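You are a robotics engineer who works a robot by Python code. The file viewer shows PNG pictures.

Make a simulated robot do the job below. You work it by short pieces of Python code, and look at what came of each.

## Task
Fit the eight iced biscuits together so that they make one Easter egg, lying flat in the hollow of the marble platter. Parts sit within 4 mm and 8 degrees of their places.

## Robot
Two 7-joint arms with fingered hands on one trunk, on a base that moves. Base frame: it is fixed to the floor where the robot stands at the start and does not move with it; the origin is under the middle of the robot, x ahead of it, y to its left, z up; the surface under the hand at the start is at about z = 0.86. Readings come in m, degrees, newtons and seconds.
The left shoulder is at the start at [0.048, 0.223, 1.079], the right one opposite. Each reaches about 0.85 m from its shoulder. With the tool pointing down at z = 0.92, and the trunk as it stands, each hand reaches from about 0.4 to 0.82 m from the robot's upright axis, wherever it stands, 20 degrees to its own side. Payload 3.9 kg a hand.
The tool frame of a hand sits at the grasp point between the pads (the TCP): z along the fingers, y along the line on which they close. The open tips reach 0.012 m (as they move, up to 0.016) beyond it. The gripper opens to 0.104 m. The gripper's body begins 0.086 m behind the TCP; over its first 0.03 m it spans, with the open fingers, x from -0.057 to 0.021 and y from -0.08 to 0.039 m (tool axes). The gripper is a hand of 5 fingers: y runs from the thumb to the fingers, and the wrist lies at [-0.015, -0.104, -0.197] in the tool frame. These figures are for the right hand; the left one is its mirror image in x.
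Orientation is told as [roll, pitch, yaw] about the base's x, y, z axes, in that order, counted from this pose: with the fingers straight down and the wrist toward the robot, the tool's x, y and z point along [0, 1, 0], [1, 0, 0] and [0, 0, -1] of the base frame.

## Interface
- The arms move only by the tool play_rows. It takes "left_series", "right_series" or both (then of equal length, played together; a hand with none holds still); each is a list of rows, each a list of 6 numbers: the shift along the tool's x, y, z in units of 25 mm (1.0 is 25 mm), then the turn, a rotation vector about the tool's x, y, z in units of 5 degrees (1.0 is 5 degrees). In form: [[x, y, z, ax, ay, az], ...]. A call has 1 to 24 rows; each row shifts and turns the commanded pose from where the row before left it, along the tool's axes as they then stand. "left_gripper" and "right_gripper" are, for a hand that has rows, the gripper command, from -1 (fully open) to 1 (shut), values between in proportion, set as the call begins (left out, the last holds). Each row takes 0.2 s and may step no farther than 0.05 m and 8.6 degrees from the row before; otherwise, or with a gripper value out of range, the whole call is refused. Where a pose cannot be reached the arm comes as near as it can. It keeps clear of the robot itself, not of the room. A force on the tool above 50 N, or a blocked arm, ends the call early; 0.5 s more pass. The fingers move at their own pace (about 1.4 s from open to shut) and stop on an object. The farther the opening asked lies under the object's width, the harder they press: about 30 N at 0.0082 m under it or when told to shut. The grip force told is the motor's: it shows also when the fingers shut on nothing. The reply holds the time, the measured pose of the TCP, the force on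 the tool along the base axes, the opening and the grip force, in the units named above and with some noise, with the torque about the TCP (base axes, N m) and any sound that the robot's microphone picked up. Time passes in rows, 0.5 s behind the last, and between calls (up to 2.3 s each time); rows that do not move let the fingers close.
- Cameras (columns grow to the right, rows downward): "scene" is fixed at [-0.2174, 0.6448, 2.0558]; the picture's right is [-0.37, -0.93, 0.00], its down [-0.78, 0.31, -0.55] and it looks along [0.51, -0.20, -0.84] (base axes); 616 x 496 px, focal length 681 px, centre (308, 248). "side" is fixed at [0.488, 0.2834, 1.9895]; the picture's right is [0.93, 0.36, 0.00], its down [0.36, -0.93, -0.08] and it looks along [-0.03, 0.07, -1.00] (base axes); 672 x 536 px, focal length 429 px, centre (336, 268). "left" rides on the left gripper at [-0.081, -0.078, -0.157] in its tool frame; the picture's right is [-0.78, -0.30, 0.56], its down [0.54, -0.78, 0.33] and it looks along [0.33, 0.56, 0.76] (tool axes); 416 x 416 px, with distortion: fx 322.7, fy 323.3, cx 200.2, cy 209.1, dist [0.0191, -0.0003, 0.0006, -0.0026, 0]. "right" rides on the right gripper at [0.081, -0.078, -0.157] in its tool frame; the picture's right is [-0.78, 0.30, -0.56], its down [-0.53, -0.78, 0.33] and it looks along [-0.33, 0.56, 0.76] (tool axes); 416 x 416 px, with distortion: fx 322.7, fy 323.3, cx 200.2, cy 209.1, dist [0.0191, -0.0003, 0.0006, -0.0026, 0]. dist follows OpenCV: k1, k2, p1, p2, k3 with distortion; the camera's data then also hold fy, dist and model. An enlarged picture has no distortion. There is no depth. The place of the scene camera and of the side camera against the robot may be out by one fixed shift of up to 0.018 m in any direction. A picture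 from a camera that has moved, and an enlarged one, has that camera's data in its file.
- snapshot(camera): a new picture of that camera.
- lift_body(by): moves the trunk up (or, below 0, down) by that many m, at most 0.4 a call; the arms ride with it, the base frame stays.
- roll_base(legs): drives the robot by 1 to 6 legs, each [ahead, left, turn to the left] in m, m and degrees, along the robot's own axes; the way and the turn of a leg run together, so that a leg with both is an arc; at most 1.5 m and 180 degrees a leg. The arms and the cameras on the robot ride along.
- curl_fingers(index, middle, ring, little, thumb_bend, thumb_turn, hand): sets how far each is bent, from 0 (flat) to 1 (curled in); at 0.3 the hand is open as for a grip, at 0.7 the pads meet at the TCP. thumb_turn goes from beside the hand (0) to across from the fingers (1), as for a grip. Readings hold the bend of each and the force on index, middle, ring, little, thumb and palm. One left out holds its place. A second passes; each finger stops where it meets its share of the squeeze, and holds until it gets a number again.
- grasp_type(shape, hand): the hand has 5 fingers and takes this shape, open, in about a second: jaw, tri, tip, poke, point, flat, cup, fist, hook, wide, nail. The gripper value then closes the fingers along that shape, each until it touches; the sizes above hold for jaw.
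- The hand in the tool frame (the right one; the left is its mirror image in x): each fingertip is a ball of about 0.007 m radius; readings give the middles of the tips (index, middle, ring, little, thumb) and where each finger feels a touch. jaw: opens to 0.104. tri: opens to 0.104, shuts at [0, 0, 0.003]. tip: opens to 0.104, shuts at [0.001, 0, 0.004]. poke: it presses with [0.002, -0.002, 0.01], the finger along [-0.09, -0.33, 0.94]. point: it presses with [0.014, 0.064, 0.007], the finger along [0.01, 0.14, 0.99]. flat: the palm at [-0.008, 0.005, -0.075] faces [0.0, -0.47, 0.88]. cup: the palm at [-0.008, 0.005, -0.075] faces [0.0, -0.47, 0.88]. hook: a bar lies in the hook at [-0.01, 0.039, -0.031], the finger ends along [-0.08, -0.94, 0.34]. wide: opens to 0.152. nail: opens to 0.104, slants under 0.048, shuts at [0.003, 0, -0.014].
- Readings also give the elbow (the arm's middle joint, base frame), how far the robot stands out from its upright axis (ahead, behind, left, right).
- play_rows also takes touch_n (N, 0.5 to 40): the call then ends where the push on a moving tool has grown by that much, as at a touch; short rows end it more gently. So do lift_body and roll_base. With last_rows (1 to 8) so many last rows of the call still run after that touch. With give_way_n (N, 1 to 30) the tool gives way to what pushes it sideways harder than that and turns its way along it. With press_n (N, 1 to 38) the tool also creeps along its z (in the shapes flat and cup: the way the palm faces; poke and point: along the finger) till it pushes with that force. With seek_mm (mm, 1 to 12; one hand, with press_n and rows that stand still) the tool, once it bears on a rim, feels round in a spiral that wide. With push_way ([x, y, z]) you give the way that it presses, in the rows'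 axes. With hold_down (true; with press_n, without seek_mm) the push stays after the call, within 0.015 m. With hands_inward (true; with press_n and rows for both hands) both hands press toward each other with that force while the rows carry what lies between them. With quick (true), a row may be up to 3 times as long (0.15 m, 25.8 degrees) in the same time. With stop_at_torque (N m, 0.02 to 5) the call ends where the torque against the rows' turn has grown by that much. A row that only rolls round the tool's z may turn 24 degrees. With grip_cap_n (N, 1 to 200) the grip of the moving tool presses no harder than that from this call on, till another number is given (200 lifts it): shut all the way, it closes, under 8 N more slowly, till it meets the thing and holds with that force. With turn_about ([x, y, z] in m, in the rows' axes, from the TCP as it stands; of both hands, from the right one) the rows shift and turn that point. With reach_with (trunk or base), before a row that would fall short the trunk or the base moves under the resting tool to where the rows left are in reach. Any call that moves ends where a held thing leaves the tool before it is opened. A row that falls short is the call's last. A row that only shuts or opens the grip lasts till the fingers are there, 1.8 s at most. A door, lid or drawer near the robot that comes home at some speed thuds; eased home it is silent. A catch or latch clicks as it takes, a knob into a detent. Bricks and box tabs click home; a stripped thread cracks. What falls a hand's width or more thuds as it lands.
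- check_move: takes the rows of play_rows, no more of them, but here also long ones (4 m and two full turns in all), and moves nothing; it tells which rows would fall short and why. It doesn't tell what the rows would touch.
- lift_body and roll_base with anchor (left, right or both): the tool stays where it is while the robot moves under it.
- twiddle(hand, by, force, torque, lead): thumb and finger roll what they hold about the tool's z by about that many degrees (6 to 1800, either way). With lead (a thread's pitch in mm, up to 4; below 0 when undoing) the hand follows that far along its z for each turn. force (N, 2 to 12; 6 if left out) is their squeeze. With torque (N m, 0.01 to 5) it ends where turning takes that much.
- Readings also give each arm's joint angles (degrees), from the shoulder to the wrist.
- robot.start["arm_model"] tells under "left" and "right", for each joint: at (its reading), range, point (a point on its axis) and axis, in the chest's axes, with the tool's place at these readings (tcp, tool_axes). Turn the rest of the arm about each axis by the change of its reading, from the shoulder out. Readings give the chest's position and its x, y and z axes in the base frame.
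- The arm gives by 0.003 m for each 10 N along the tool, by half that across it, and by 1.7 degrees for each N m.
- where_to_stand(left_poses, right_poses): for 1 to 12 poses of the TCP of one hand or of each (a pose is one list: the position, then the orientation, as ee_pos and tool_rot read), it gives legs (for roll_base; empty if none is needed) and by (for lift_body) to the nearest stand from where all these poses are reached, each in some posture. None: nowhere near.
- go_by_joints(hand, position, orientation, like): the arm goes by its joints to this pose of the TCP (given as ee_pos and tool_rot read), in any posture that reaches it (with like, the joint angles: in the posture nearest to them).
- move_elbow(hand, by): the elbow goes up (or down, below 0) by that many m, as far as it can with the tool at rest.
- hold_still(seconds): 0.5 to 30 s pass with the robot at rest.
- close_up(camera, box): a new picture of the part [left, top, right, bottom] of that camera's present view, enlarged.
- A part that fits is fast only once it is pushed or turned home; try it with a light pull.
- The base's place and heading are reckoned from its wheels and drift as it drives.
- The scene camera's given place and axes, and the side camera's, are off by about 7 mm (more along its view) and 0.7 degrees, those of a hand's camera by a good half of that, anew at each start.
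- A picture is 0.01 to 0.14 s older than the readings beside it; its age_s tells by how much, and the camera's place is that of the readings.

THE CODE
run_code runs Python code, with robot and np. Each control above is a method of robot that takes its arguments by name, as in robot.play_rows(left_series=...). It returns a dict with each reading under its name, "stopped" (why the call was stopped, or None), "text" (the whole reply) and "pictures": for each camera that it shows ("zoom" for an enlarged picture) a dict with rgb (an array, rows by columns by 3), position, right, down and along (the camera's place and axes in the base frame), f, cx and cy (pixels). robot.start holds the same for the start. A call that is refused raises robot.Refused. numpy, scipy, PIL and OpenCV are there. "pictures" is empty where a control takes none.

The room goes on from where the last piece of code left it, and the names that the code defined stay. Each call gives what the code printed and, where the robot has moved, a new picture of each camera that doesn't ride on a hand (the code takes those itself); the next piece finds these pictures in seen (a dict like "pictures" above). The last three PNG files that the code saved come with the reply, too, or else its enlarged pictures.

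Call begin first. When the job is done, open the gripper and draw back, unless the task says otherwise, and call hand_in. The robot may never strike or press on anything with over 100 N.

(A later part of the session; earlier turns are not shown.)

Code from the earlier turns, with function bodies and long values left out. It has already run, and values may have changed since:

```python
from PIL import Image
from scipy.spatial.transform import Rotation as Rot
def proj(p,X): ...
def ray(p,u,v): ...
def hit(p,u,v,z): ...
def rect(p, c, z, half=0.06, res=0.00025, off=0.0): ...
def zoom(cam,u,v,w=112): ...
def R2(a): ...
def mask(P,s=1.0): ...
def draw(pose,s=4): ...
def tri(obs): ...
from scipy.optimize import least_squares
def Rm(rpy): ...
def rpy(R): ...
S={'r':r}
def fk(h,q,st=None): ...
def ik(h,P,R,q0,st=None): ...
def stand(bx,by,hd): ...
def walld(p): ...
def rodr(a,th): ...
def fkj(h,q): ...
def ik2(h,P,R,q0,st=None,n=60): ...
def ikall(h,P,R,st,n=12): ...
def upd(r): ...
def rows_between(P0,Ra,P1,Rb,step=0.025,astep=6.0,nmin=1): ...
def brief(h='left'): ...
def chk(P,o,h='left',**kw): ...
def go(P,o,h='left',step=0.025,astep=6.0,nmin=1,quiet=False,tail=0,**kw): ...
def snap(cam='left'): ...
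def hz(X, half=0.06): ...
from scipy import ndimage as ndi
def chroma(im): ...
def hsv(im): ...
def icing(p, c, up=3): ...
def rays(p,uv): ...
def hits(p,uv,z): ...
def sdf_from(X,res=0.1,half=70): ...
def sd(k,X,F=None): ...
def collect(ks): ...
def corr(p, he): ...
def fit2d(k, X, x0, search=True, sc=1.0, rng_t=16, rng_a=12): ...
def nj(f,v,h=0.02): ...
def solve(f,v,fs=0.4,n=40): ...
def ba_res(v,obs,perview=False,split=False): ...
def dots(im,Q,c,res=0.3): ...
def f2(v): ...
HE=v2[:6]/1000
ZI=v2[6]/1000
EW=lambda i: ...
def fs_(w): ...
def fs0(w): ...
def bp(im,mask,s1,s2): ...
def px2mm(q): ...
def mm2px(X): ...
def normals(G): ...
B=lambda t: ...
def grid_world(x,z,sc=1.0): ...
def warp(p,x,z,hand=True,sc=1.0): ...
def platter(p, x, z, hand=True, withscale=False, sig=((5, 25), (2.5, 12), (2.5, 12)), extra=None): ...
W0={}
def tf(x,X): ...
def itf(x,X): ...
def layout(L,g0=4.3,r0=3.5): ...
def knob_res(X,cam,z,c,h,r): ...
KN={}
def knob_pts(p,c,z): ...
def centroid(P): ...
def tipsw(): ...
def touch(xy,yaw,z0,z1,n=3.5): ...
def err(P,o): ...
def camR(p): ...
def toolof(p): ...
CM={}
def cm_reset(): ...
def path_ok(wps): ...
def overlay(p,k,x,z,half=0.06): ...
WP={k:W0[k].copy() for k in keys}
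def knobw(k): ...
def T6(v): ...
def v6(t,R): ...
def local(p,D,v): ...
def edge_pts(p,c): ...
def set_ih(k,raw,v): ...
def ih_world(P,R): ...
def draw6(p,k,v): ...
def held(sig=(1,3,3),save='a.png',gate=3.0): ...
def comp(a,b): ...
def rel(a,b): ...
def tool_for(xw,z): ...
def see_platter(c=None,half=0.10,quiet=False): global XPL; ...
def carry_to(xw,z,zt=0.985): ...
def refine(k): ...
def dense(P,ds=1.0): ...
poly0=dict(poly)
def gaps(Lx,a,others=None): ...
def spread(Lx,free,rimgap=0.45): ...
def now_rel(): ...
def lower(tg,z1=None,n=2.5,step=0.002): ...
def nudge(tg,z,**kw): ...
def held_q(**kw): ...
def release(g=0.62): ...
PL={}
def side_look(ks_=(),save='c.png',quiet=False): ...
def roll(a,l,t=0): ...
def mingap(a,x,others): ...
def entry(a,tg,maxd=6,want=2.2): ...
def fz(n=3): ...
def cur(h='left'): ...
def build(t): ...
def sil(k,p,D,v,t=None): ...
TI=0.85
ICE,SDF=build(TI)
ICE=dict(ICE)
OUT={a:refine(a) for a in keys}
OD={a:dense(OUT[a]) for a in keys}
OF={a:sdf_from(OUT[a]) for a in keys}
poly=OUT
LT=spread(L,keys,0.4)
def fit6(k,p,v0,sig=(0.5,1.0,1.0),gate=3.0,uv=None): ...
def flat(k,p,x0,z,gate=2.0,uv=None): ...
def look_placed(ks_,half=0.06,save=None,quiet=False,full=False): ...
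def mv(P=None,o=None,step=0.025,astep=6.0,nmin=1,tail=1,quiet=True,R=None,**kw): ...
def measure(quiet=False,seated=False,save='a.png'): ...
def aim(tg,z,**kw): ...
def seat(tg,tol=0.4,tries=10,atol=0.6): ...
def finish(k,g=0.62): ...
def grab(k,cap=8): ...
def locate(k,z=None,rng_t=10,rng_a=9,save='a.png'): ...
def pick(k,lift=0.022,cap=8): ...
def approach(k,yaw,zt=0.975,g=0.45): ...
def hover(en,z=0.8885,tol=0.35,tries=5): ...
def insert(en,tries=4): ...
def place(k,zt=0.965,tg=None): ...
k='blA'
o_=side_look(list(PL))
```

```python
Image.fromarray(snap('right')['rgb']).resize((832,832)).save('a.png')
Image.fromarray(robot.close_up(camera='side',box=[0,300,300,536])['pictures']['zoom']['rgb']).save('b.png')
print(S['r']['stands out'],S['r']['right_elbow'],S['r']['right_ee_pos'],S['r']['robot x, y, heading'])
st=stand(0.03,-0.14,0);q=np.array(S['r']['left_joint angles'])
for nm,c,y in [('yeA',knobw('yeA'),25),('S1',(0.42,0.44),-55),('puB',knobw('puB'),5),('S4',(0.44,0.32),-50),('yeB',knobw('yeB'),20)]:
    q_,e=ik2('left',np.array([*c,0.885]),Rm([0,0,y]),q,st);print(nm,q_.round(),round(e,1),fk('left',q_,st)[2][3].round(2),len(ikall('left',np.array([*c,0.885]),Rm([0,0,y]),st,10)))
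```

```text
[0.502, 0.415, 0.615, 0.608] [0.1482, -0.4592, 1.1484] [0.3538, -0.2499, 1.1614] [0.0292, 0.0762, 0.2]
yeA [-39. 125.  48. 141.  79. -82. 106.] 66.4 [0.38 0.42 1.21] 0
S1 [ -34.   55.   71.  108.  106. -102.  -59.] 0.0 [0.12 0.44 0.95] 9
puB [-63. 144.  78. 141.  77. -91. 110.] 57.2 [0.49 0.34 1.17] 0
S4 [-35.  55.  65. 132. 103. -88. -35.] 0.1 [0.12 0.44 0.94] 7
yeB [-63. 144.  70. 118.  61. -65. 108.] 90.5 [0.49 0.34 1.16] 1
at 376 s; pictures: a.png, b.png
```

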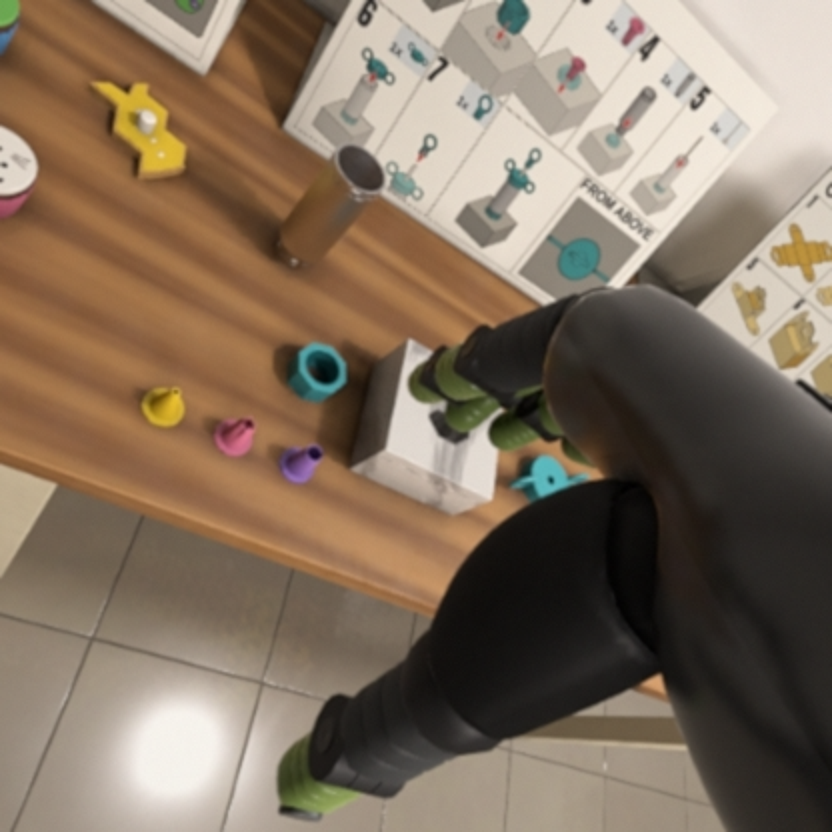

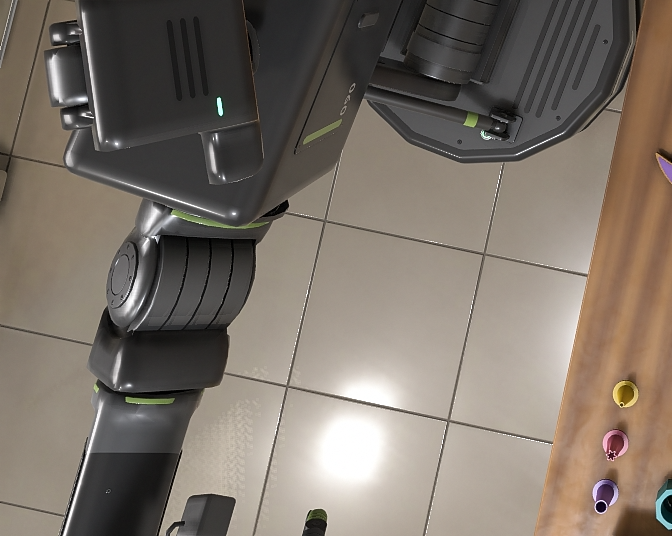

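```python
def stand(bx,by,hd=0):
    s0=robot.start;Rz=Rot.from_euler('z',hd,degrees=True).as_matrix()
    return {'chest axes':(Rz@np.array(s0['chest axes']).T).T,'chest position':Rz@np.array(s0['chest position'])+[bx,by,0]}
for b in [(0.03,-0.14),(0.03,-0.22),(0.06,-0.28)]:
    st=stand(*b);print(b)
    for nm,c,y in [('yeA',knobw('yeA'),25),('S1',(0.42,0.44),-55),('puB',knobw('puB'),5),('S4',(0.44,0.32),-50),('yeB',knobw('yeB'),20)]:
        q_,e=ik2('left',np.array([*c,0.885]),Rm([0,0,y]),q,st);print('  ',nm,q_.round(),round(e,1),fk('left',q_,st)[2][3].round(2))
```

```text
(0.03, -0.14)
   yeA [-47. 111.  50. 128.  58. -74.  89.] 0.0 [0.19 0.38 1.14]
   S1 [-38.  90.  47.  70. 125. -82. -78.] 0.0 [0.1  0.41 1.08]
   puB [-51. 127.  54. 132.  58. -66.  91.] 0.0 [0.26 0.34 1.18]
   S4 [-40.  86.  50.  97. 116. -68. -51.] 0.0 [0.08 0.41 1.07]
   yeB [-63. 144.  63.  96.  62. -51.  92.] 93.5 [0.34 0.26 1.16]
(0.03, -0.22)
   yeA [-44.  98.  49. 122.  58. -70.  71.] 0.0 [0.13 0.33 1.11]
   S1 [ -51.  104.   39.   39.  147.  -89. -100.] 0.0 [0.16 0.32 1.11]
   puB [-47. 110.  50. 130.  59. -63.  73.] 0.0 [0.19 0.31 1.14]
   S4 [-39.  89.  48.  80. 122. -74. -66.] 0.1 [0.09 0.33 1.08]
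   yeB [-63. 144.  61.  90.  66. -54.  85.] 50.1 [0.34 0.18 1.16]
(0.06, -0.28)
   yeA [-40.  84.  51. 121.  59. -72.  55.] 0.1 [0.1  0.27 1.06]
   S1 [ -63.  108.   34.   18.  161.  -97. -113.] 13.5 [0.22 0.25 1.1 ]
   puB [-43.  93.  50. 132.  61. -65.  57.] 0.1 [0.14 0.27 1.09]
   S4 [-36.  87.  47.  69. 122. -82. -75.] 0.0 [0.12 0.27 1.07]
   yeB [-63. 144.  61.  88.  69. -61.  80.] 5.5 [0.37 0.12 1.16]
at 376 s; pictures: none, as the robot has not moved
```

```python
PL.update(o_)
roll(0,-0.26)
def put_down(k,xw,zt=0.975):
    P,R=tool_for(xw,0.878);o=rpy(R);print('tool yaw',o.round(1))
    wps=[([*CM['P'][:2],zt],rpy(CM['R'])),([*P[:2],zt],o),(P,o)]
    if not path_ok(wps+[(tool_for(xw,ZI)[0],o)]):return False
    mv(*wps[0],step=0.015);mv(*wps[1],step=0.018,astep=5);mv(*wps[2],step=0.015,quiet=False)
    v=held(sig=(2,4,4),gate=4);cm_reset()
    P,R=tool_for(v[:3],ZI+0.005);mv(P,R=R,step=0.005)
    P,R=tool_for(v[:3],ZI-0.003);r=mv(P,R=R,step=0.0015,touch_n=2.5)
    v=held_q();print('down',r['stopped'] is not None,v.round(1),r['left_ft_force'])
    if v[3]>ZI*1000+2.5:return False
    WP[k]=v[:3].copy();upd(robot.play_rows(left_series=[[0]*6]*3,left_gripper=1.0,grip_cap_n=3));release(0.45)
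    mv([*CM['P'][:2],0.93],step=0.008);locate(k);return True
k='yeA'
if approach(k,25,zt=0.99):
    if pick(k) is not None:
        upd(robot.hold_still(seconds=1.5));held(sig=(2,4,4))
```

```text
base [0.0355, -0.1831, 0.1] None
pos [0.4719, 0.1855, 1.0005] rot [0.2, -0.1, -9.8] F [0.5, 0.6, 1.2] w 0.0272 gf 0.0 q [-32.9, 96.2, 60.2, 117.0, 88.7, -71.1, 24.1] elb [0.1174, 0.3632, 1.1135] stop None
pos [0.4805, 0.1849, 0.9286] rot [-0.2, 0.3, 25.0] F [-0.6, 0.1, -0.1] w 0.0272 gf 0.0 q [-42.4, 103.1, 54.5, 124.8, 64.1, -76.8, 74.5] elb [0.1531, 0.356, 1.1346] stop None
yeA at [475.37 179.21   0.15] moved [ 0.64 -2.7   0.15] z 859.4 543 0.062
at knob, err [1.4 0.3 1.3] None
grip 0.0043 8.4 [4.3, 4.8, 0.0, 0.1, 7.3, 0.0] [-0.2, 0.21, 0.17]
shift in grip [0.66 0.78 2.58]
held [473.77 179.09   3.21 883.02   0.36   1.71] change [-0.15 -0.16  0.1   0.28 -0.09  1.08] {'n': 466, 'of': 482, 'res': 0.081, 'off': -0.13, 'sd': array([0.06, 0.19, 0.07, 0.34, 0.13, 0.17])}
[4.4, 4.9, 0.0, 0.1, 7.4, 0.1] None
held [473.86 179.03   3.18 882.89   0.37   1.69] change [ 0.02  0.02 -0.01 -0.04  0.   -0.02] {'n': 465, 'of': 471, 'res': 0.082, 'off': -0.13, 'sd': array([0.06, 0.19, 0.07, 0.33, 0.13, 0.17])}
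at 390 s; pictures: scene, side, a.png
```

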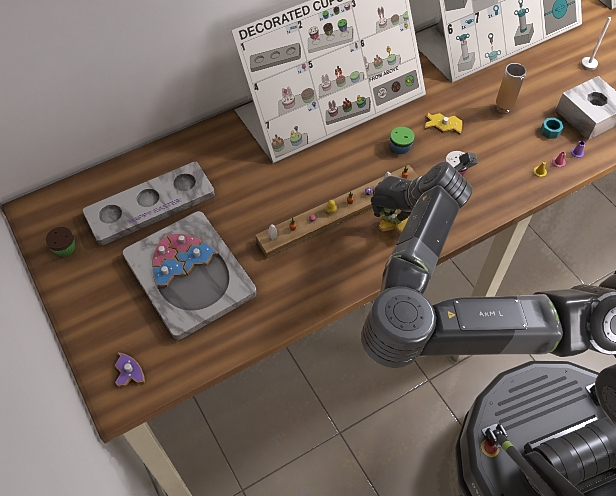

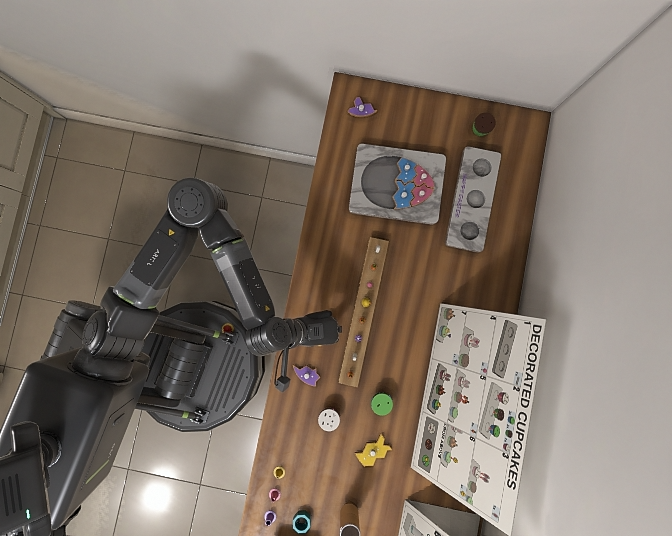

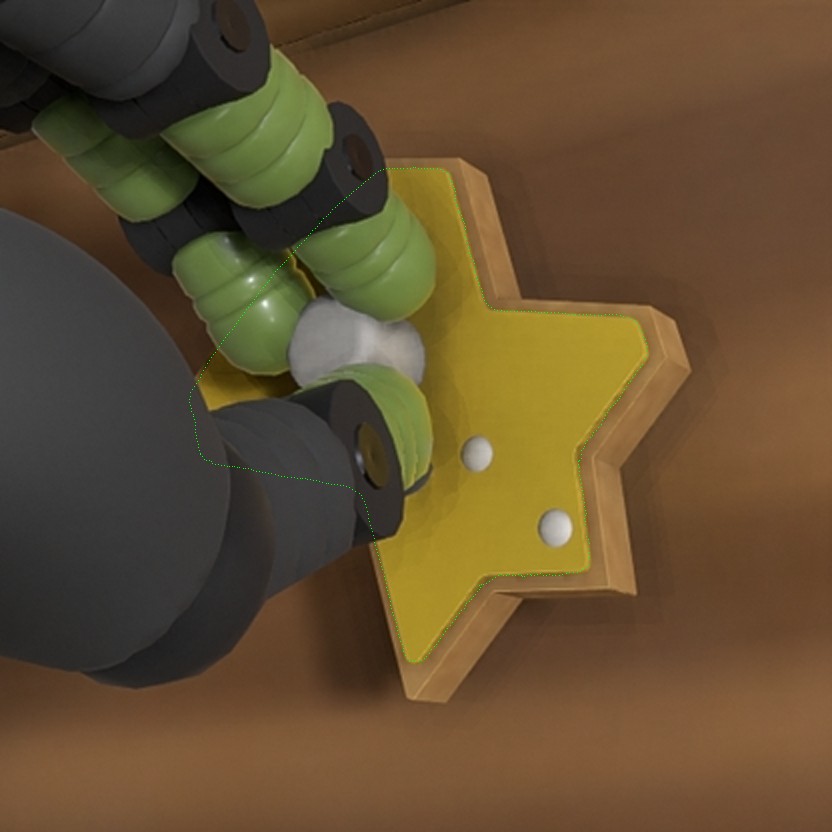

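```python
ok=put_down('yeA',np.array([420,432,-75.]),zt=0.96)
if ok:
    k='puB'
    if approach(k,8,zt=0.97):
        if pick(k) is not None:
            upd(robot.hold_still(seconds=1.5));held(sig=(2,4,4))
```

```text
tool yaw [ -1.   -1.1 -53.1]
pos [0.4255, 0.427, 0.9017] rot [-1.0, -1.4, -53.1] F [-0.3, 0.4, -0.8] w 0.0038 gf 8.0 q [-36.3, 94.8, 41.6, 59.1, 132.3, -85.1, -82.6] elb [0.1169, 0.3631, 1.0979] stop None
held [420.04 432.7  -75.73 877.33  -0.3    0.81] change [-0.71  0.54 -0.71  0.51 -0.08  1.  ] {'n': 472, 'of': 508, 'res': 0.087, 'off': -0.13, 'sd': array([0.2 , 0.04, 0.07, 0.33, 0.16, 0.12])}
down True [418.2 432.5 -75.8 860.3   0.3   0.4] [0.4, 0.7, 0.4]
open 0.0296 [0.0, 0.0, 0.0, 0.0, 0.0, 0.1]
yeA at [420.51 433.71 -74.79] moved [2.28 1.21 1.01] z 860.5 507 0.07
pos [0.4778, 0.0659, 0.9298] rot [-0.1, 0.1, 8.1] F [0.0, 0.3, -0.5] w 0.0296 gf 0.1 q [-36.4, 120.7, 47.2, 130.9, 68.1, -65.5, 81.9] elb [0.2115, 0.3135, 1.1974] stop None
puB at [476.95  60.54   0.  ] moved [ 2.13 -2.71  0.  ] z 860.2 535 0.037
at knob, err [ 0.7 -0.9 -2.5] None
grip 0.0076 6.1 [1.4, 2.8, 0.0, 0.1, 4.1, 0.0] [0.04, 0.05, 0.24]
shift in grip [-0.97 -0.59  6.64]
held [476.59  59.88   5.86 883.58  -0.81   2.1 ] change [-0.37  0.09 -1.01 -0.14  0.12  1.88] {'n': 391, 'of': 391, 'res': 0.028, 'off': -0.03, 'sd': array([0.17, 0.27, 0.41, 0.57, 0.42, 0.67])}
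[2.6, 5.2, 0.0, 0.0, 6.4, 0.0] None
held [476.18  59.73   4.6  883.26  -1.16   2.24] change [-0.22 -0.22 -1.28 -0.18 -0.33  0.12] {'n': 397, 'of': 397, 'res': 0.033, 'off': -0.03, 'sd': array([0.16, 0.25, 0.41, 0.53, 0.4 , 0.66])}
at 421 s; pictures: scene, side, a.png
```

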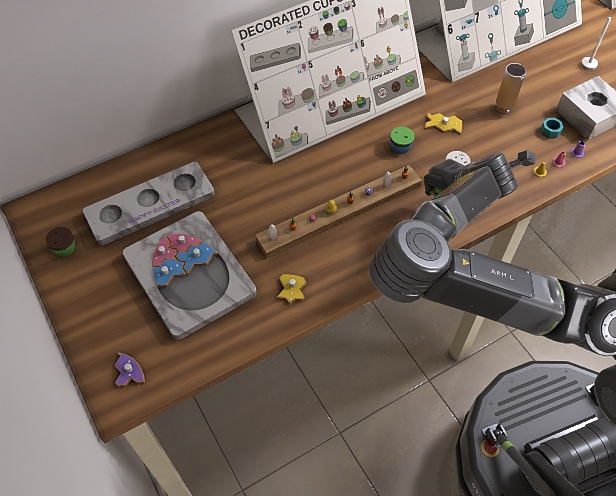

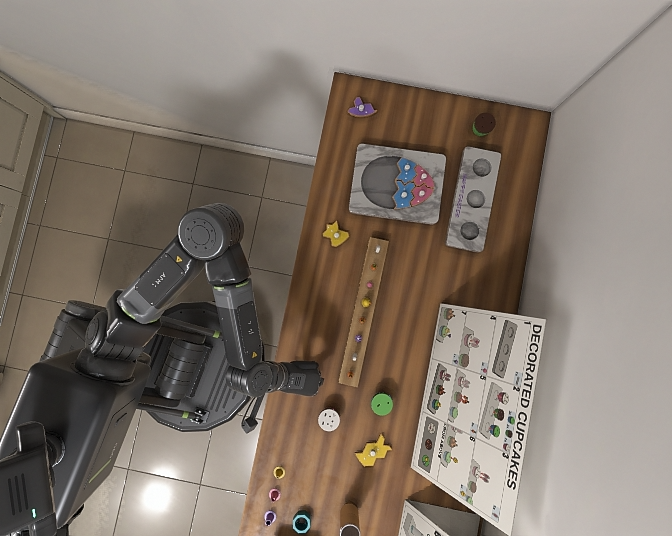

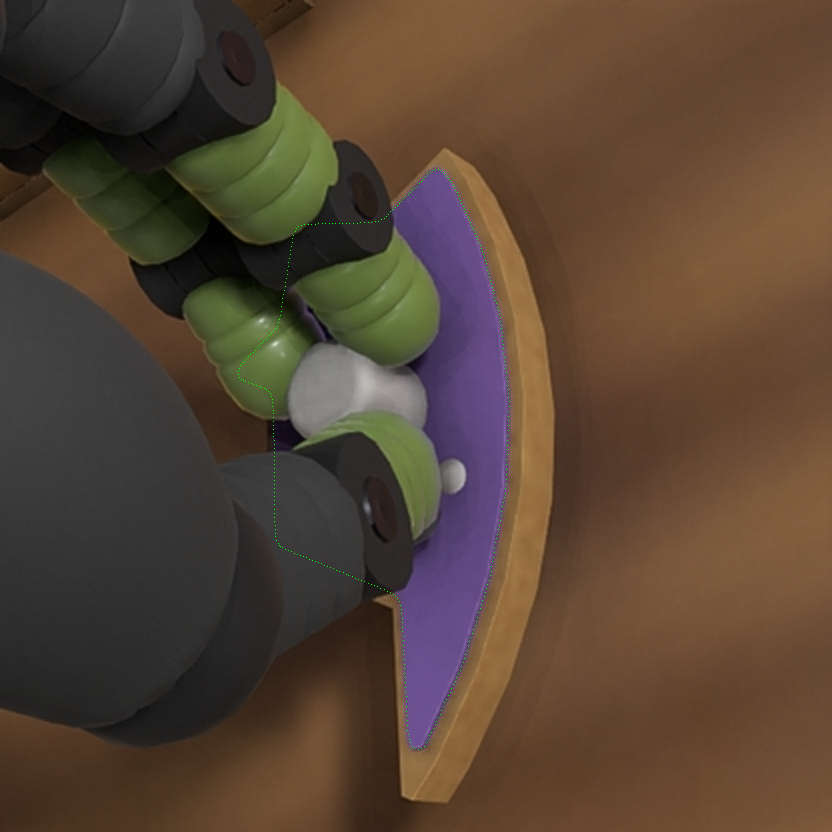

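```python
ok=put_down('puB',np.array([440,325,-55.]),zt=0.955)
if ok:
    mv([0.48,0.20,1.0],[0,0,-10])
    roll(0.03,-0.12)
    k='yeB';WP[k]=W0[k]+[3,-3,0]
    if approach(k,12,zt=1.0):
        Image.fromarray(zoom('side',373,452,200)['rgb']).save('b.png')
```

```text
tool yaw [  0.6  -2.3 -51.7]
pos [0.4431, 0.3237, 0.9011] rot [0.7, -2.2, -51.6] F [-0.2, -0.3, -0.5] w 0.0063 gf 7.7 q [-19.9, 86.2, 33.7, 86.2, 119.4, -74.9, -60.7] elb [0.0854, 0.3649, 1.0624] stop None
held [438.94 324.55 -53.61 878.2    0.8    0.71] change [-0.23  0.1   1.28  0.65  0.74  0.61] {'n': 399, 'of': 399, 'res': 0.033, 'off': -0.05, 'sd': array([0.34, 0.04, 0.41, 0.56, 0.57, 0.5 ])}
down True [439.3 326.  -53.3 860.6   0.2   0.4] [0.4, -0.4, 0.8]
open 0.0324 [0.0, 0.0, 0.0, 0.0, 0.7, 0.0]
puB at [439.18 326.16 -54.89] moved [-0.11  0.2  -1.56] z 861.3 516 0.05
base [0.0632, -0.3097, 0.2] None
pos [0.5125, 0.0757, 1.0008] rot [-0.1, 0.1, -10.1] F [-1.3, -0.1, 0.4] w 0.0287 gf 0.0 q [-14.2, 99.1, 38.1, 113.8, 91.8, -66.4, 21.0] elb [0.146, 0.2385, 1.1362] stop None
pos [0.7005, -0.0585, 0.9306] rot [0.1, -0.2, 12.2] F [0.2, 0.9, -0.3] w 0.0287 gf 0.0 q [-51.3, 144.8, 48.2, 86.2, 82.2, -51.1, 66.7] elb [0.3491, 0.0945, 1.2152] stop None
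yeB at [701.28 -55.07  -0.05] moved [-0.59  3.13 -0.05] z 860.0 666 0.078
at 445 s; pictures: scene, side, a.png, b.png
```

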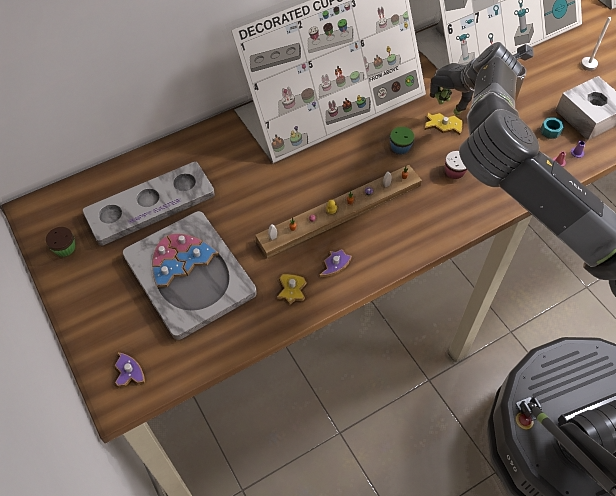

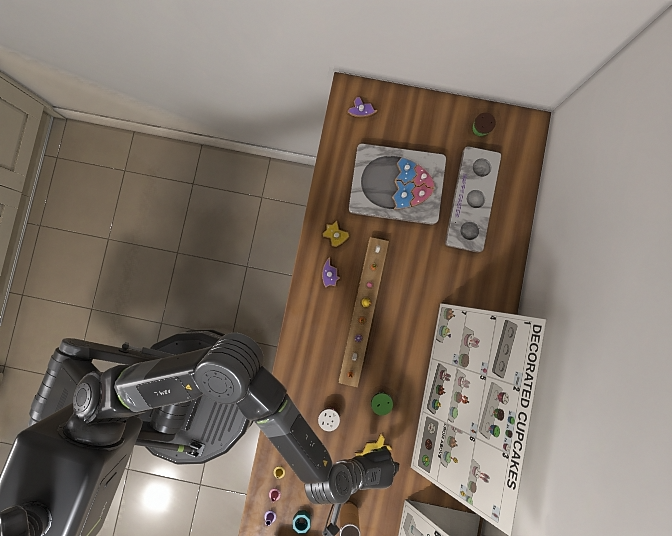

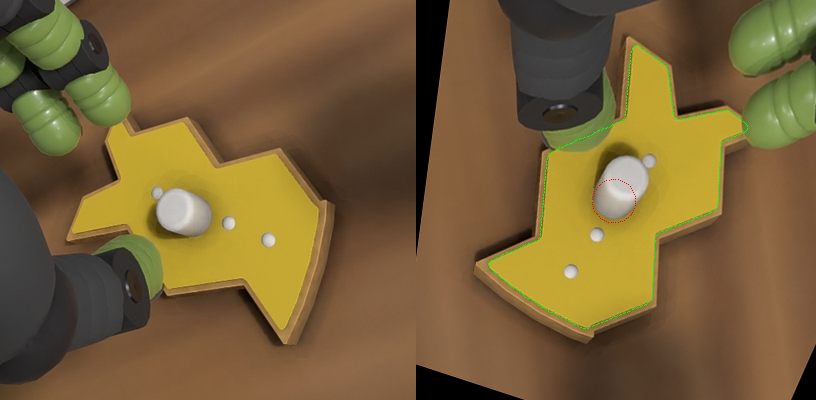

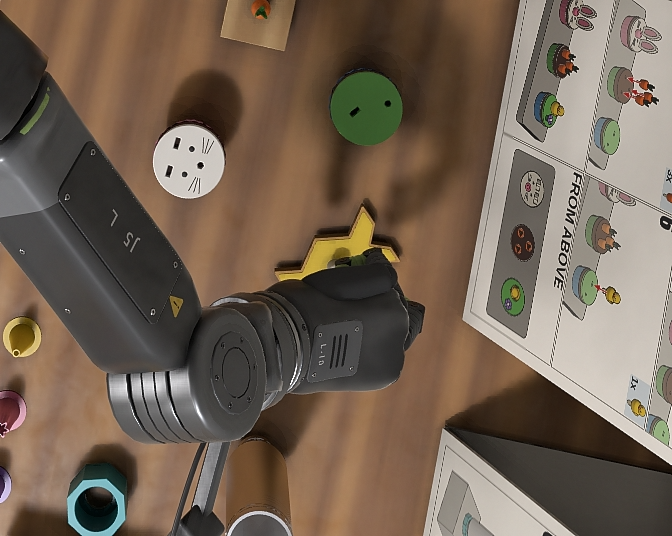

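```python
def refit_knob(k):
    z=S['zl'];p=corr(hz([*knobw(k),z],0.035),HE);X=knob_pts(p,knobw(k)*1000,z)
    s=least_squares(lambda v:knob_res(X,p['position'],z,v[:2],11.8,v[2]),[*knobw(k)*1000,6.4],loss='cauchy',f_scale=0.3)
    n=itf(WP[k],s.x[None,:2])[0];print('knob',KN[k].round(2),'->',n.round(2),s.x[2].round(2),np.median(abs(s.fun)).round(2))
    if np.linalg.norm(n-KN[k])<2 and s.x[2]>6.1:KN[k]=n
refit_knob(k)
if pick(k) is not None:
    upd(robot.hold_still(seconds=2));held(sig=(2,4,4))
```

```text
knob [-0.54 -0.34] -> [-0.3   1.01] 6.29 0.09
at knob, err [ 1.1 -0.2 -1.8] None
grip 0.0044 7.7 [5.6, 3.9, 0.0, 0.0, 6.9, 0.0] [0.02, 0.0, 0.12]
shift in grip [ 2.08 -0.9  -0.93]
held [704.38 -56.11  -1.3  881.     1.31   3.12] change [-0.31  0.26 -0.45 -0.54  0.5   2.97] {'n': 490, 'of': 501, 'res': 0.078, 'off': -0.05, 'sd': array([0.11, 0.16, 0.06, 0.33, 0.17, 0.17])}
[5.3, 3.8, 0.1, 0.0, 6.8, 0.0] None
held [704.01 -56.88  -6.01 880.4   -0.95   1.82] change [-0.18 -0.51 -4.65 -0.12 -2.3  -1.33] {'n': 499, 'of': 511, 'res': 0.072, 'off': -0.04, 'sd': array([0.11, 0.16, 0.06, 0.33, 0.13, 0.16])}
at 455 s; pictures: scene, side, a.png
```

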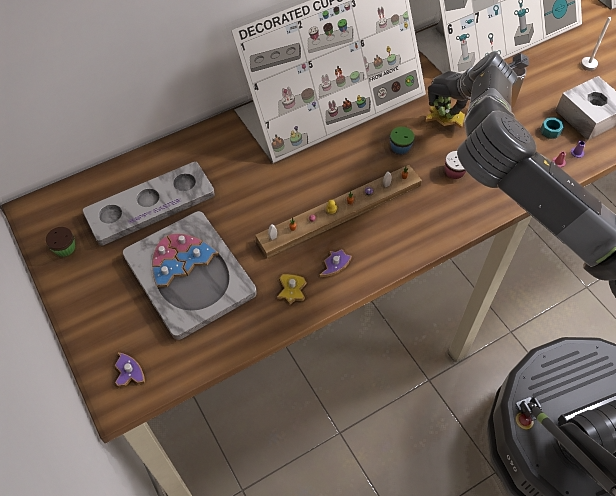

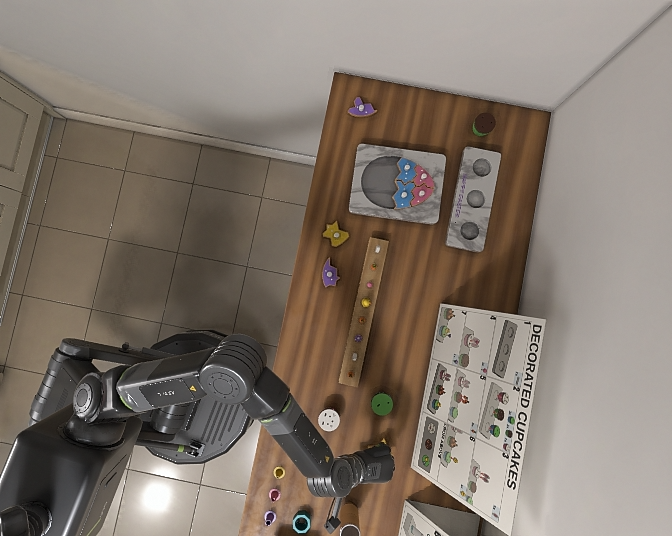

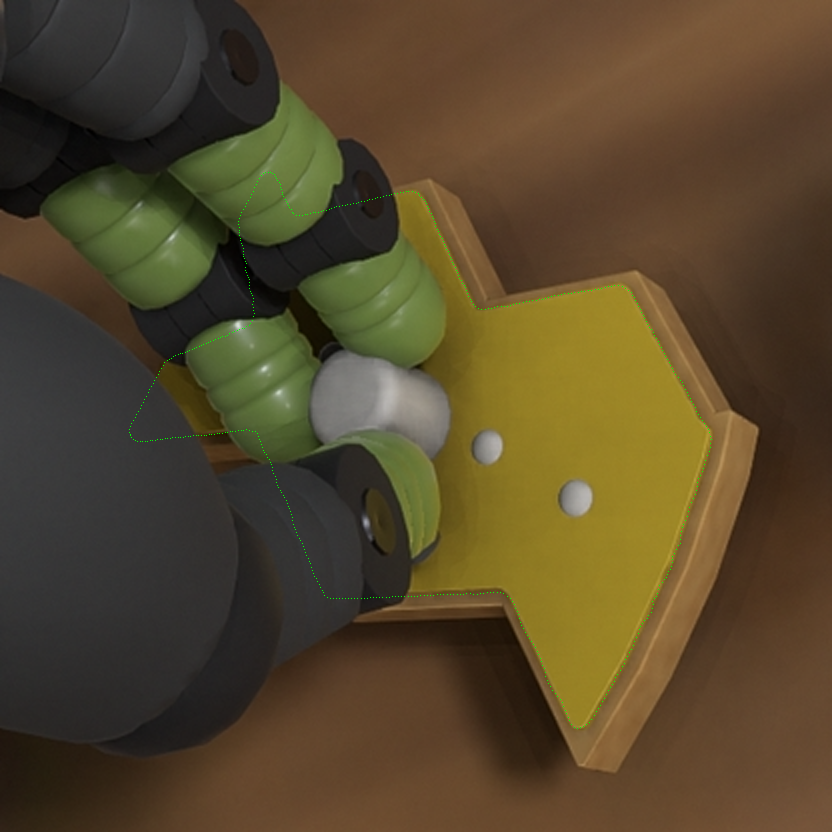

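```python
for i in range(3):
    upd(robot.hold_still(seconds=2));held(sig=(2,4,4));print(S['r']['left_finger forces'],S['r']['left_fingertips'],S['r']['left_width'])
```

```text
held [704.13 -56.89  -4.   880.53  -0.61   1.61] change [-0.06 -0.2   1.99  0.14  0.35 -0.21] {'n': 495, 'of': 500, 'res': 0.08, 'off': -0.05, 'sd': array([0.11, 0.16, 0.06, 0.32, 0.16, 0.17])}
[5.7, 2.8, 0.0, 0.1, 6.8, 0.1] [[-0.0082, 0.0104, 0.004], [0.0096, 0.006, 0.0047], [0.025, -0.0045, -0.0667], [0.0376, -0.0043, -0.0712], [0.0001, -0.01, 0.0026]] 0.0036
held [704.09 -56.87  -4.07 880.6   -0.57   1.48] change [ 0.04  0.02 -0.07 -0.03  0.04 -0.13] {'n': 491, 'of': 500, 'res': 0.078, 'off': -0.05, 'sd': array([0.11, 0.16, 0.06, 0.33, 0.17, 0.17])}
[5.8, 2.7, 0.0, 0.1, 6.8, 0.0] [[-0.0082, 0.0104, 0.004], [0.0096, 0.006, 0.0047], [0.025, -0.0045, -0.0667], [0.0376, -0.0043, -0.0712], [0.0001, -0.01, 0.0026]] 0.0036
held [703.92 -56.99  -4.04 880.48  -0.5    1.51] change [ 0.01  0.04  0.04 -0.05  0.05  0.03] {'n': 495, 'of': 505, 'res': 0.078, 'off': -0.04, 'sd': array([0.11, 0.16, 0.06, 0.32, 0.17, 0.17])}
[5.8, 2.7, 0.0, 0.0, 6.9, 0.0] [[-0.0082, 0.0104, 0.004], [0.0096, 0.006, 0.0047], [0.025, -0.0045, -0.0667], [0.0376, -0.0043, -0.0712], [0.0001, -0.01, 0.0026]] 0.0036
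at 461 s; pictures: scene, side, a.png
```

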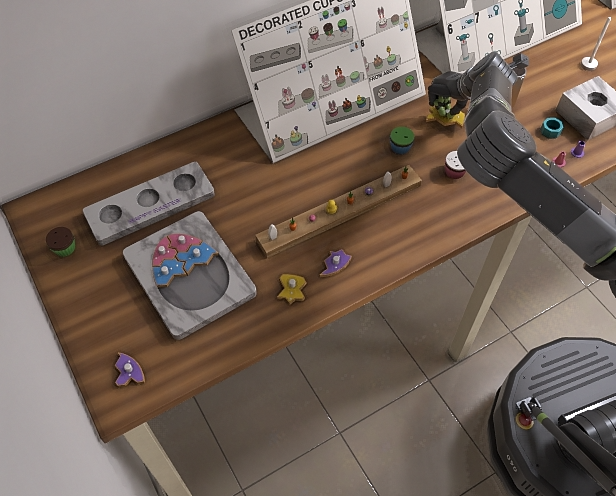

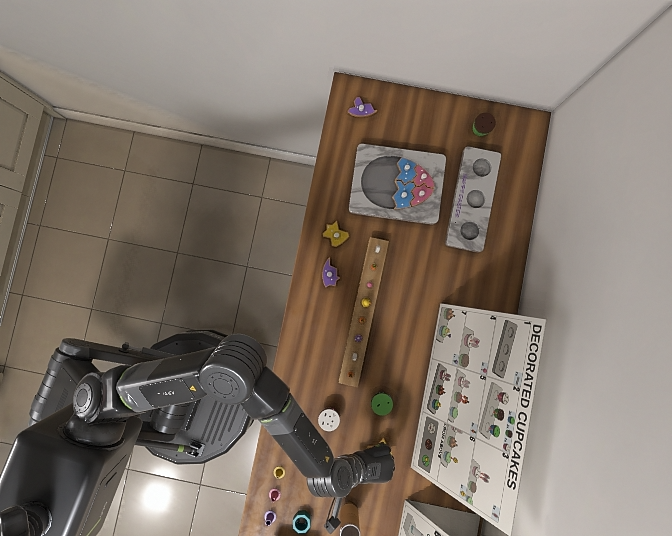

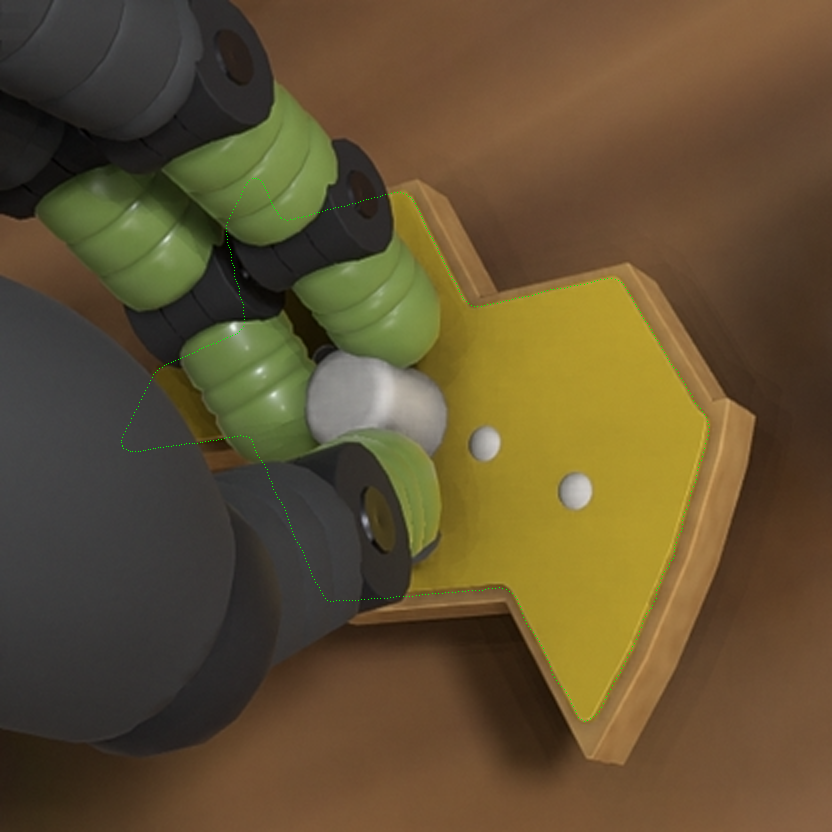

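```python
if path_ok([([*CM['P'][:2],0.995],[0,0,12]),([0.51,0.08,0.995],[0,0,-20])]):
    mv([*CM['P'][:2],0.995],step=0.015);mv([0.51,0.08,0.995],[0,0,-20],step=0.018);held(sig=(2,4,4),gate=4)
    roll(-0.02,0.385);held(sig=(2,4,4),gate=4)
    put_down('yeB',np.array([637,438,-82.]),zt=0.99)
```

```text
held [512.02  80.2  -35.83 973.04   0.12   1.97] change [-0.32  0.03  0.14  0.95  0.15  0.01] {'n': 482, 'of': 510, 'res': 0.071, 'off': -0.05, 'sd': array([0.19, 0.08, 0.08, 0.34, 0.21, 0.21])}
base [0.0394, 0.073, 0.5] None
pos [0.485, 0.4627, 0.9957] rot [-0.3, 0.0, -19.6] F [0.6, 0.3, -0.5] w 0.0039 gf 7.8 q [-24.4, 96.2, 48.7, 110.3, 97.6, -67.0, 6.0] elb [0.1204, 0.6197, 1.1187] stop None
held [486.97 459.97 -36.85 972.36   0.06   1.61] change [ 0.03  0.23 -1.22  0.05  0.02 -0.18] {'n': 496, 'of': 528, 'res': 0.074, 'off': -0.03, 'sd': array([0.18, 0.08, 0.07, 0.33, 0.2 , 0.2 ])}
tool yaw [  0.2  -1.6 -64.8]
pos [0.6368, 0.4418, 0.9005] rot [0.0, -1.4, -64.9] F [0.4, 0.2, 0.5] w 0.0042 gf 8.0 q [-67.2, 130.1, 61.2, 55.8, 144.8, -67.1, -73.5] elb [0.3032, 0.5349, 1.1343] stop None
held [635.32 438.49 -80.88 876.56   0.14  -0.71] change [-0.1   0.1   1.15  0.09  0.02 -0.8 ] {'n': 519, 'of': 562, 'res': 0.07, 'off': -0.12, 'sd': array([0.17, 0.07, 0.06, 0.3 , 0.18, 0.16])}
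down True [635.3 440.3 -81.3 859.6  -0.6  -0.1] [-0.3, 0.1, 1.5]
open 0.0285 [0.0, 0.0, 0.0, 0.0, 0.0, 0.0]
yeB at [634.95 440.73 -80.72] moved [-0.31  0.39  0.55] z 859.3 752 0.086
at 483 s; pictures: scene, side, a.png
```

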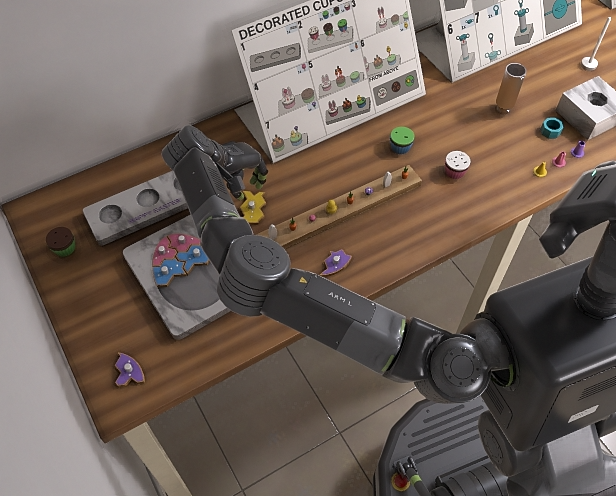

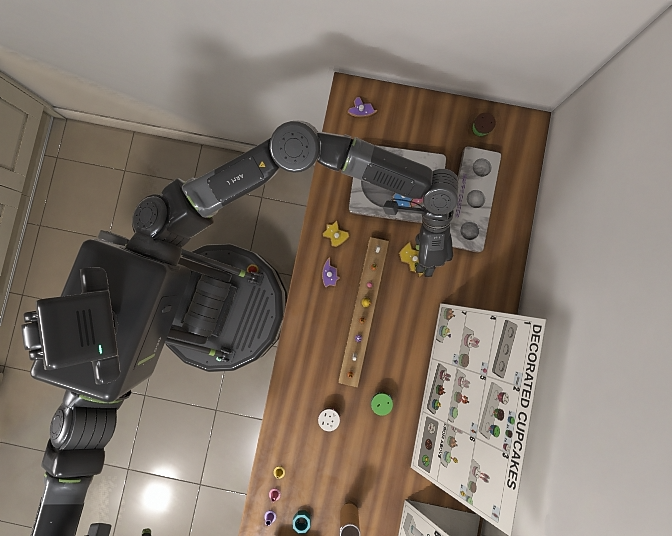

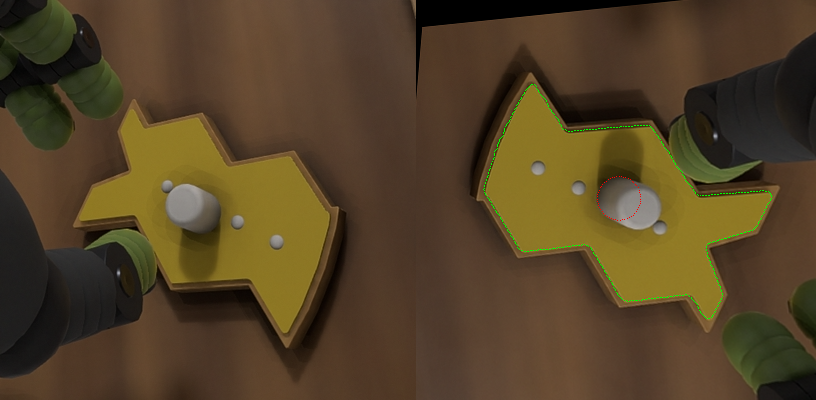

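```python
def view(k,yaw,z=0.95,off=0.022):
    R=Rm([0,0,yaw]);c=WP[k][:2]/1000+off*(R[:2,0]+R[:2,1])
    if not path_ok([([*c,z],[0,0,yaw])]):return None
    mv([*c,z],[0,0,yaw]);locate(k,save=None)
    p=corr(hz([*WP[k][:2]/1000,S['zl']],0.055),HE);uv=edge_pts(p,k[:2]);v,i=fit6(k,p,np.r_[WP[k],S['zl']*1000,0,0],(0.5,0.1,0.1),1.5,uv)
    return dict(p=p,uv=uv,v=v)
def refit_model(k,vs):
    Q=[]
    for w in vs:
        D=rays(w['p'],w['uv']);tt,R=T6(w['v']);o=(w['p']['position']*1000-tt)@R;d=D@R
        f=lambda h:(o+((h-o[2])/d[:,2])[:,None]*d)[:,:2]
        A,B_=f(TI/2),f(-TI/2);X=np.where((sd(k,A)<sd(k,B_))[:,None],A,B_);Q.append(X[abs(sd(k,X))<0.9])
    Q=np.vstack(Q);X=ndi.gaussian_filter1d(ICE[k],1.5,axis=0,mode='wrap');n=normals(X);n*=np.sign(np.mean(np.sum(n*(X-X.mean(0)),1)))
    d=Q[None]-X[:,None];dn=(d*n[:,None]).sum(-1);W=np.exp(-((d**2).sum(-1)-dn**2)/(2*0.4**2))*(abs(dn)<0.9)
    s=(W*dn).sum(1)/(W.sum(1)+0.3);print(k,'model shift',s.mean().round(3),s.std().round(3))
    ICE[k]=X+s[:,None]*n;SDF[k]=sdf_from(ICE[k])
    global poly
    poly=poly0;OUT[k]=refine(k);OD[k]=dense(OUT[k]);OF[k]=sdf_from(OUT[k]);poly=OUT
    tiles=[]
    for w in vs[:2]:
        v=w['v'];im=rect(w['p'],v[:2]/1000,v[3]/1000-0.0005,0.055,0.000135,off=0.5).copy();dots(im,tf(v[:3],dense(OUT[k],0.4))-v[:2],(0,255,0),0.135);tiles.append(im)
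    Image.fromarray(np.hstack(tiles)).save('b.png')
vs=[w for w in [view('yeB',y) for y in (-45,-5,35)] if w];refit_model('yeB',vs)
```

```text
yeB at [634.68 439.37 -80.66] moved [-0.27 -1.36  0.05] z 859.2 806 0.079
yeB at [633.7  440.13 -80.61] moved [-0.98  0.77  0.05] z 859.4 796 0.081
yeB at [634.97 440.07 -80.59] moved [ 1.26 -0.07  0.02] z 859.0 817 0.076
yeB model shift -0.067 0.089
yeB edge 0 kept 1.9
at 489 s; pictures: scene, side, b.png
```

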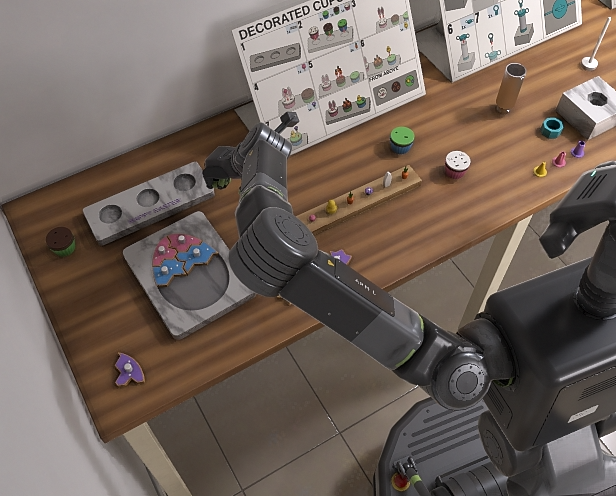

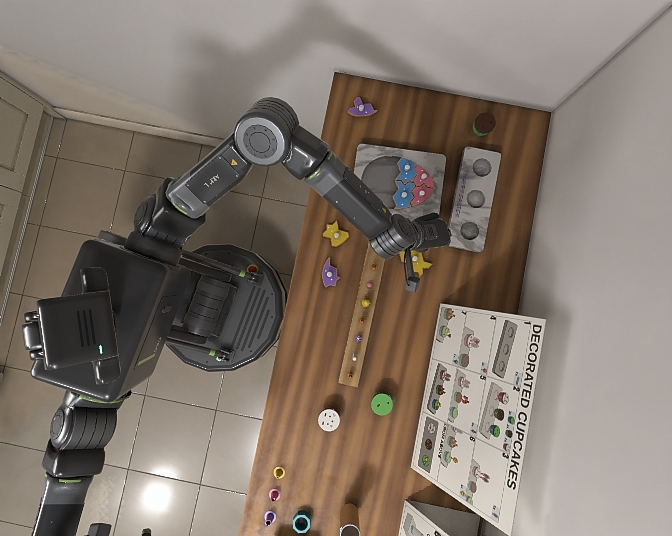

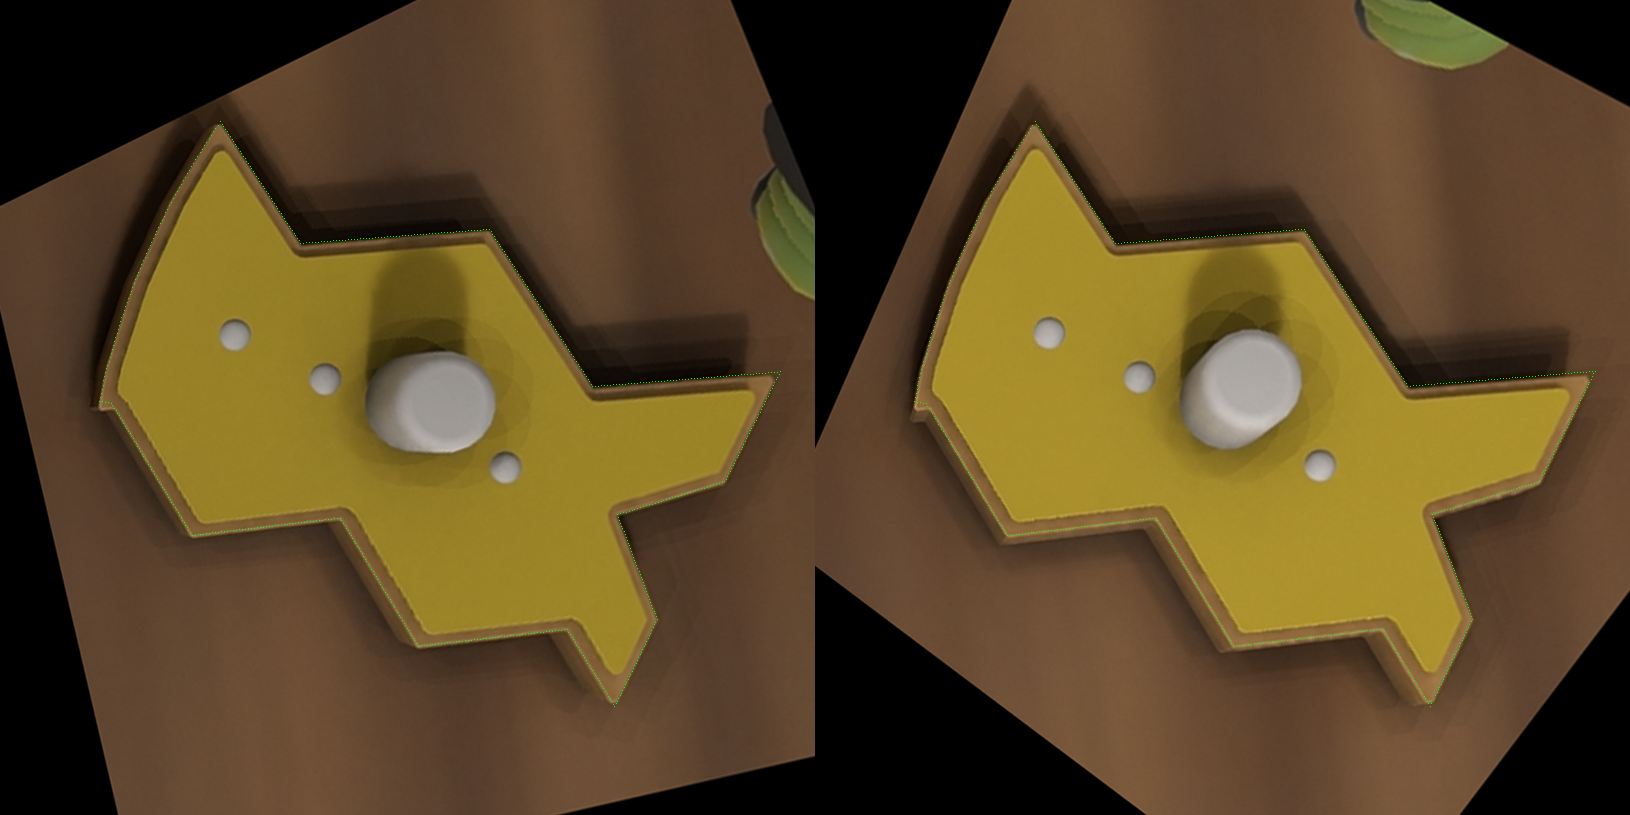

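```python
mv([0.55,0.47,0.99],[0,0,10])
WP['yeA']+= [-1,0,0];vs=[w for w in [view('yeA',y,0.96) for y in (10,-25)] if w];refit_model('yeA',vs);refit_knob('yeA')
import shutil;shutil.copy('b.png','c.png')
vs=[w for w in [view('puB',y,0.96) for y in (-25,-5)] if w];refit_model('puB',vs);refit_knob('puB')
```

```text
yeA at [418.67 432.19 -74.8 ] moved [-0.84 -1.53 -0.01] z 859.5 608 0.072
yeA at [420.72 433.15 -74.81] moved [ 2.05  0.96 -0.01] z 859.9 609 0.072
yeA model shift -0.112 0.12
knob [6.6  2.82] -> [7.02 3.8 ] 6.17 0.09
puB at [436.97 325.91 -54.91] moved [-2.21 -0.25 -0.02] z 861.0 543 0.038
puB at [438.99 325.75 -54.96] moved [ 2.02 -0.16 -0.05] z 860.1 514 0.037
puB model shift -0.034 0.059
knob [2.13 2.63] -> [2.18 3.15] 6.46 0.05
at 497 s; pictures: scene, side, c.png, b.png
```

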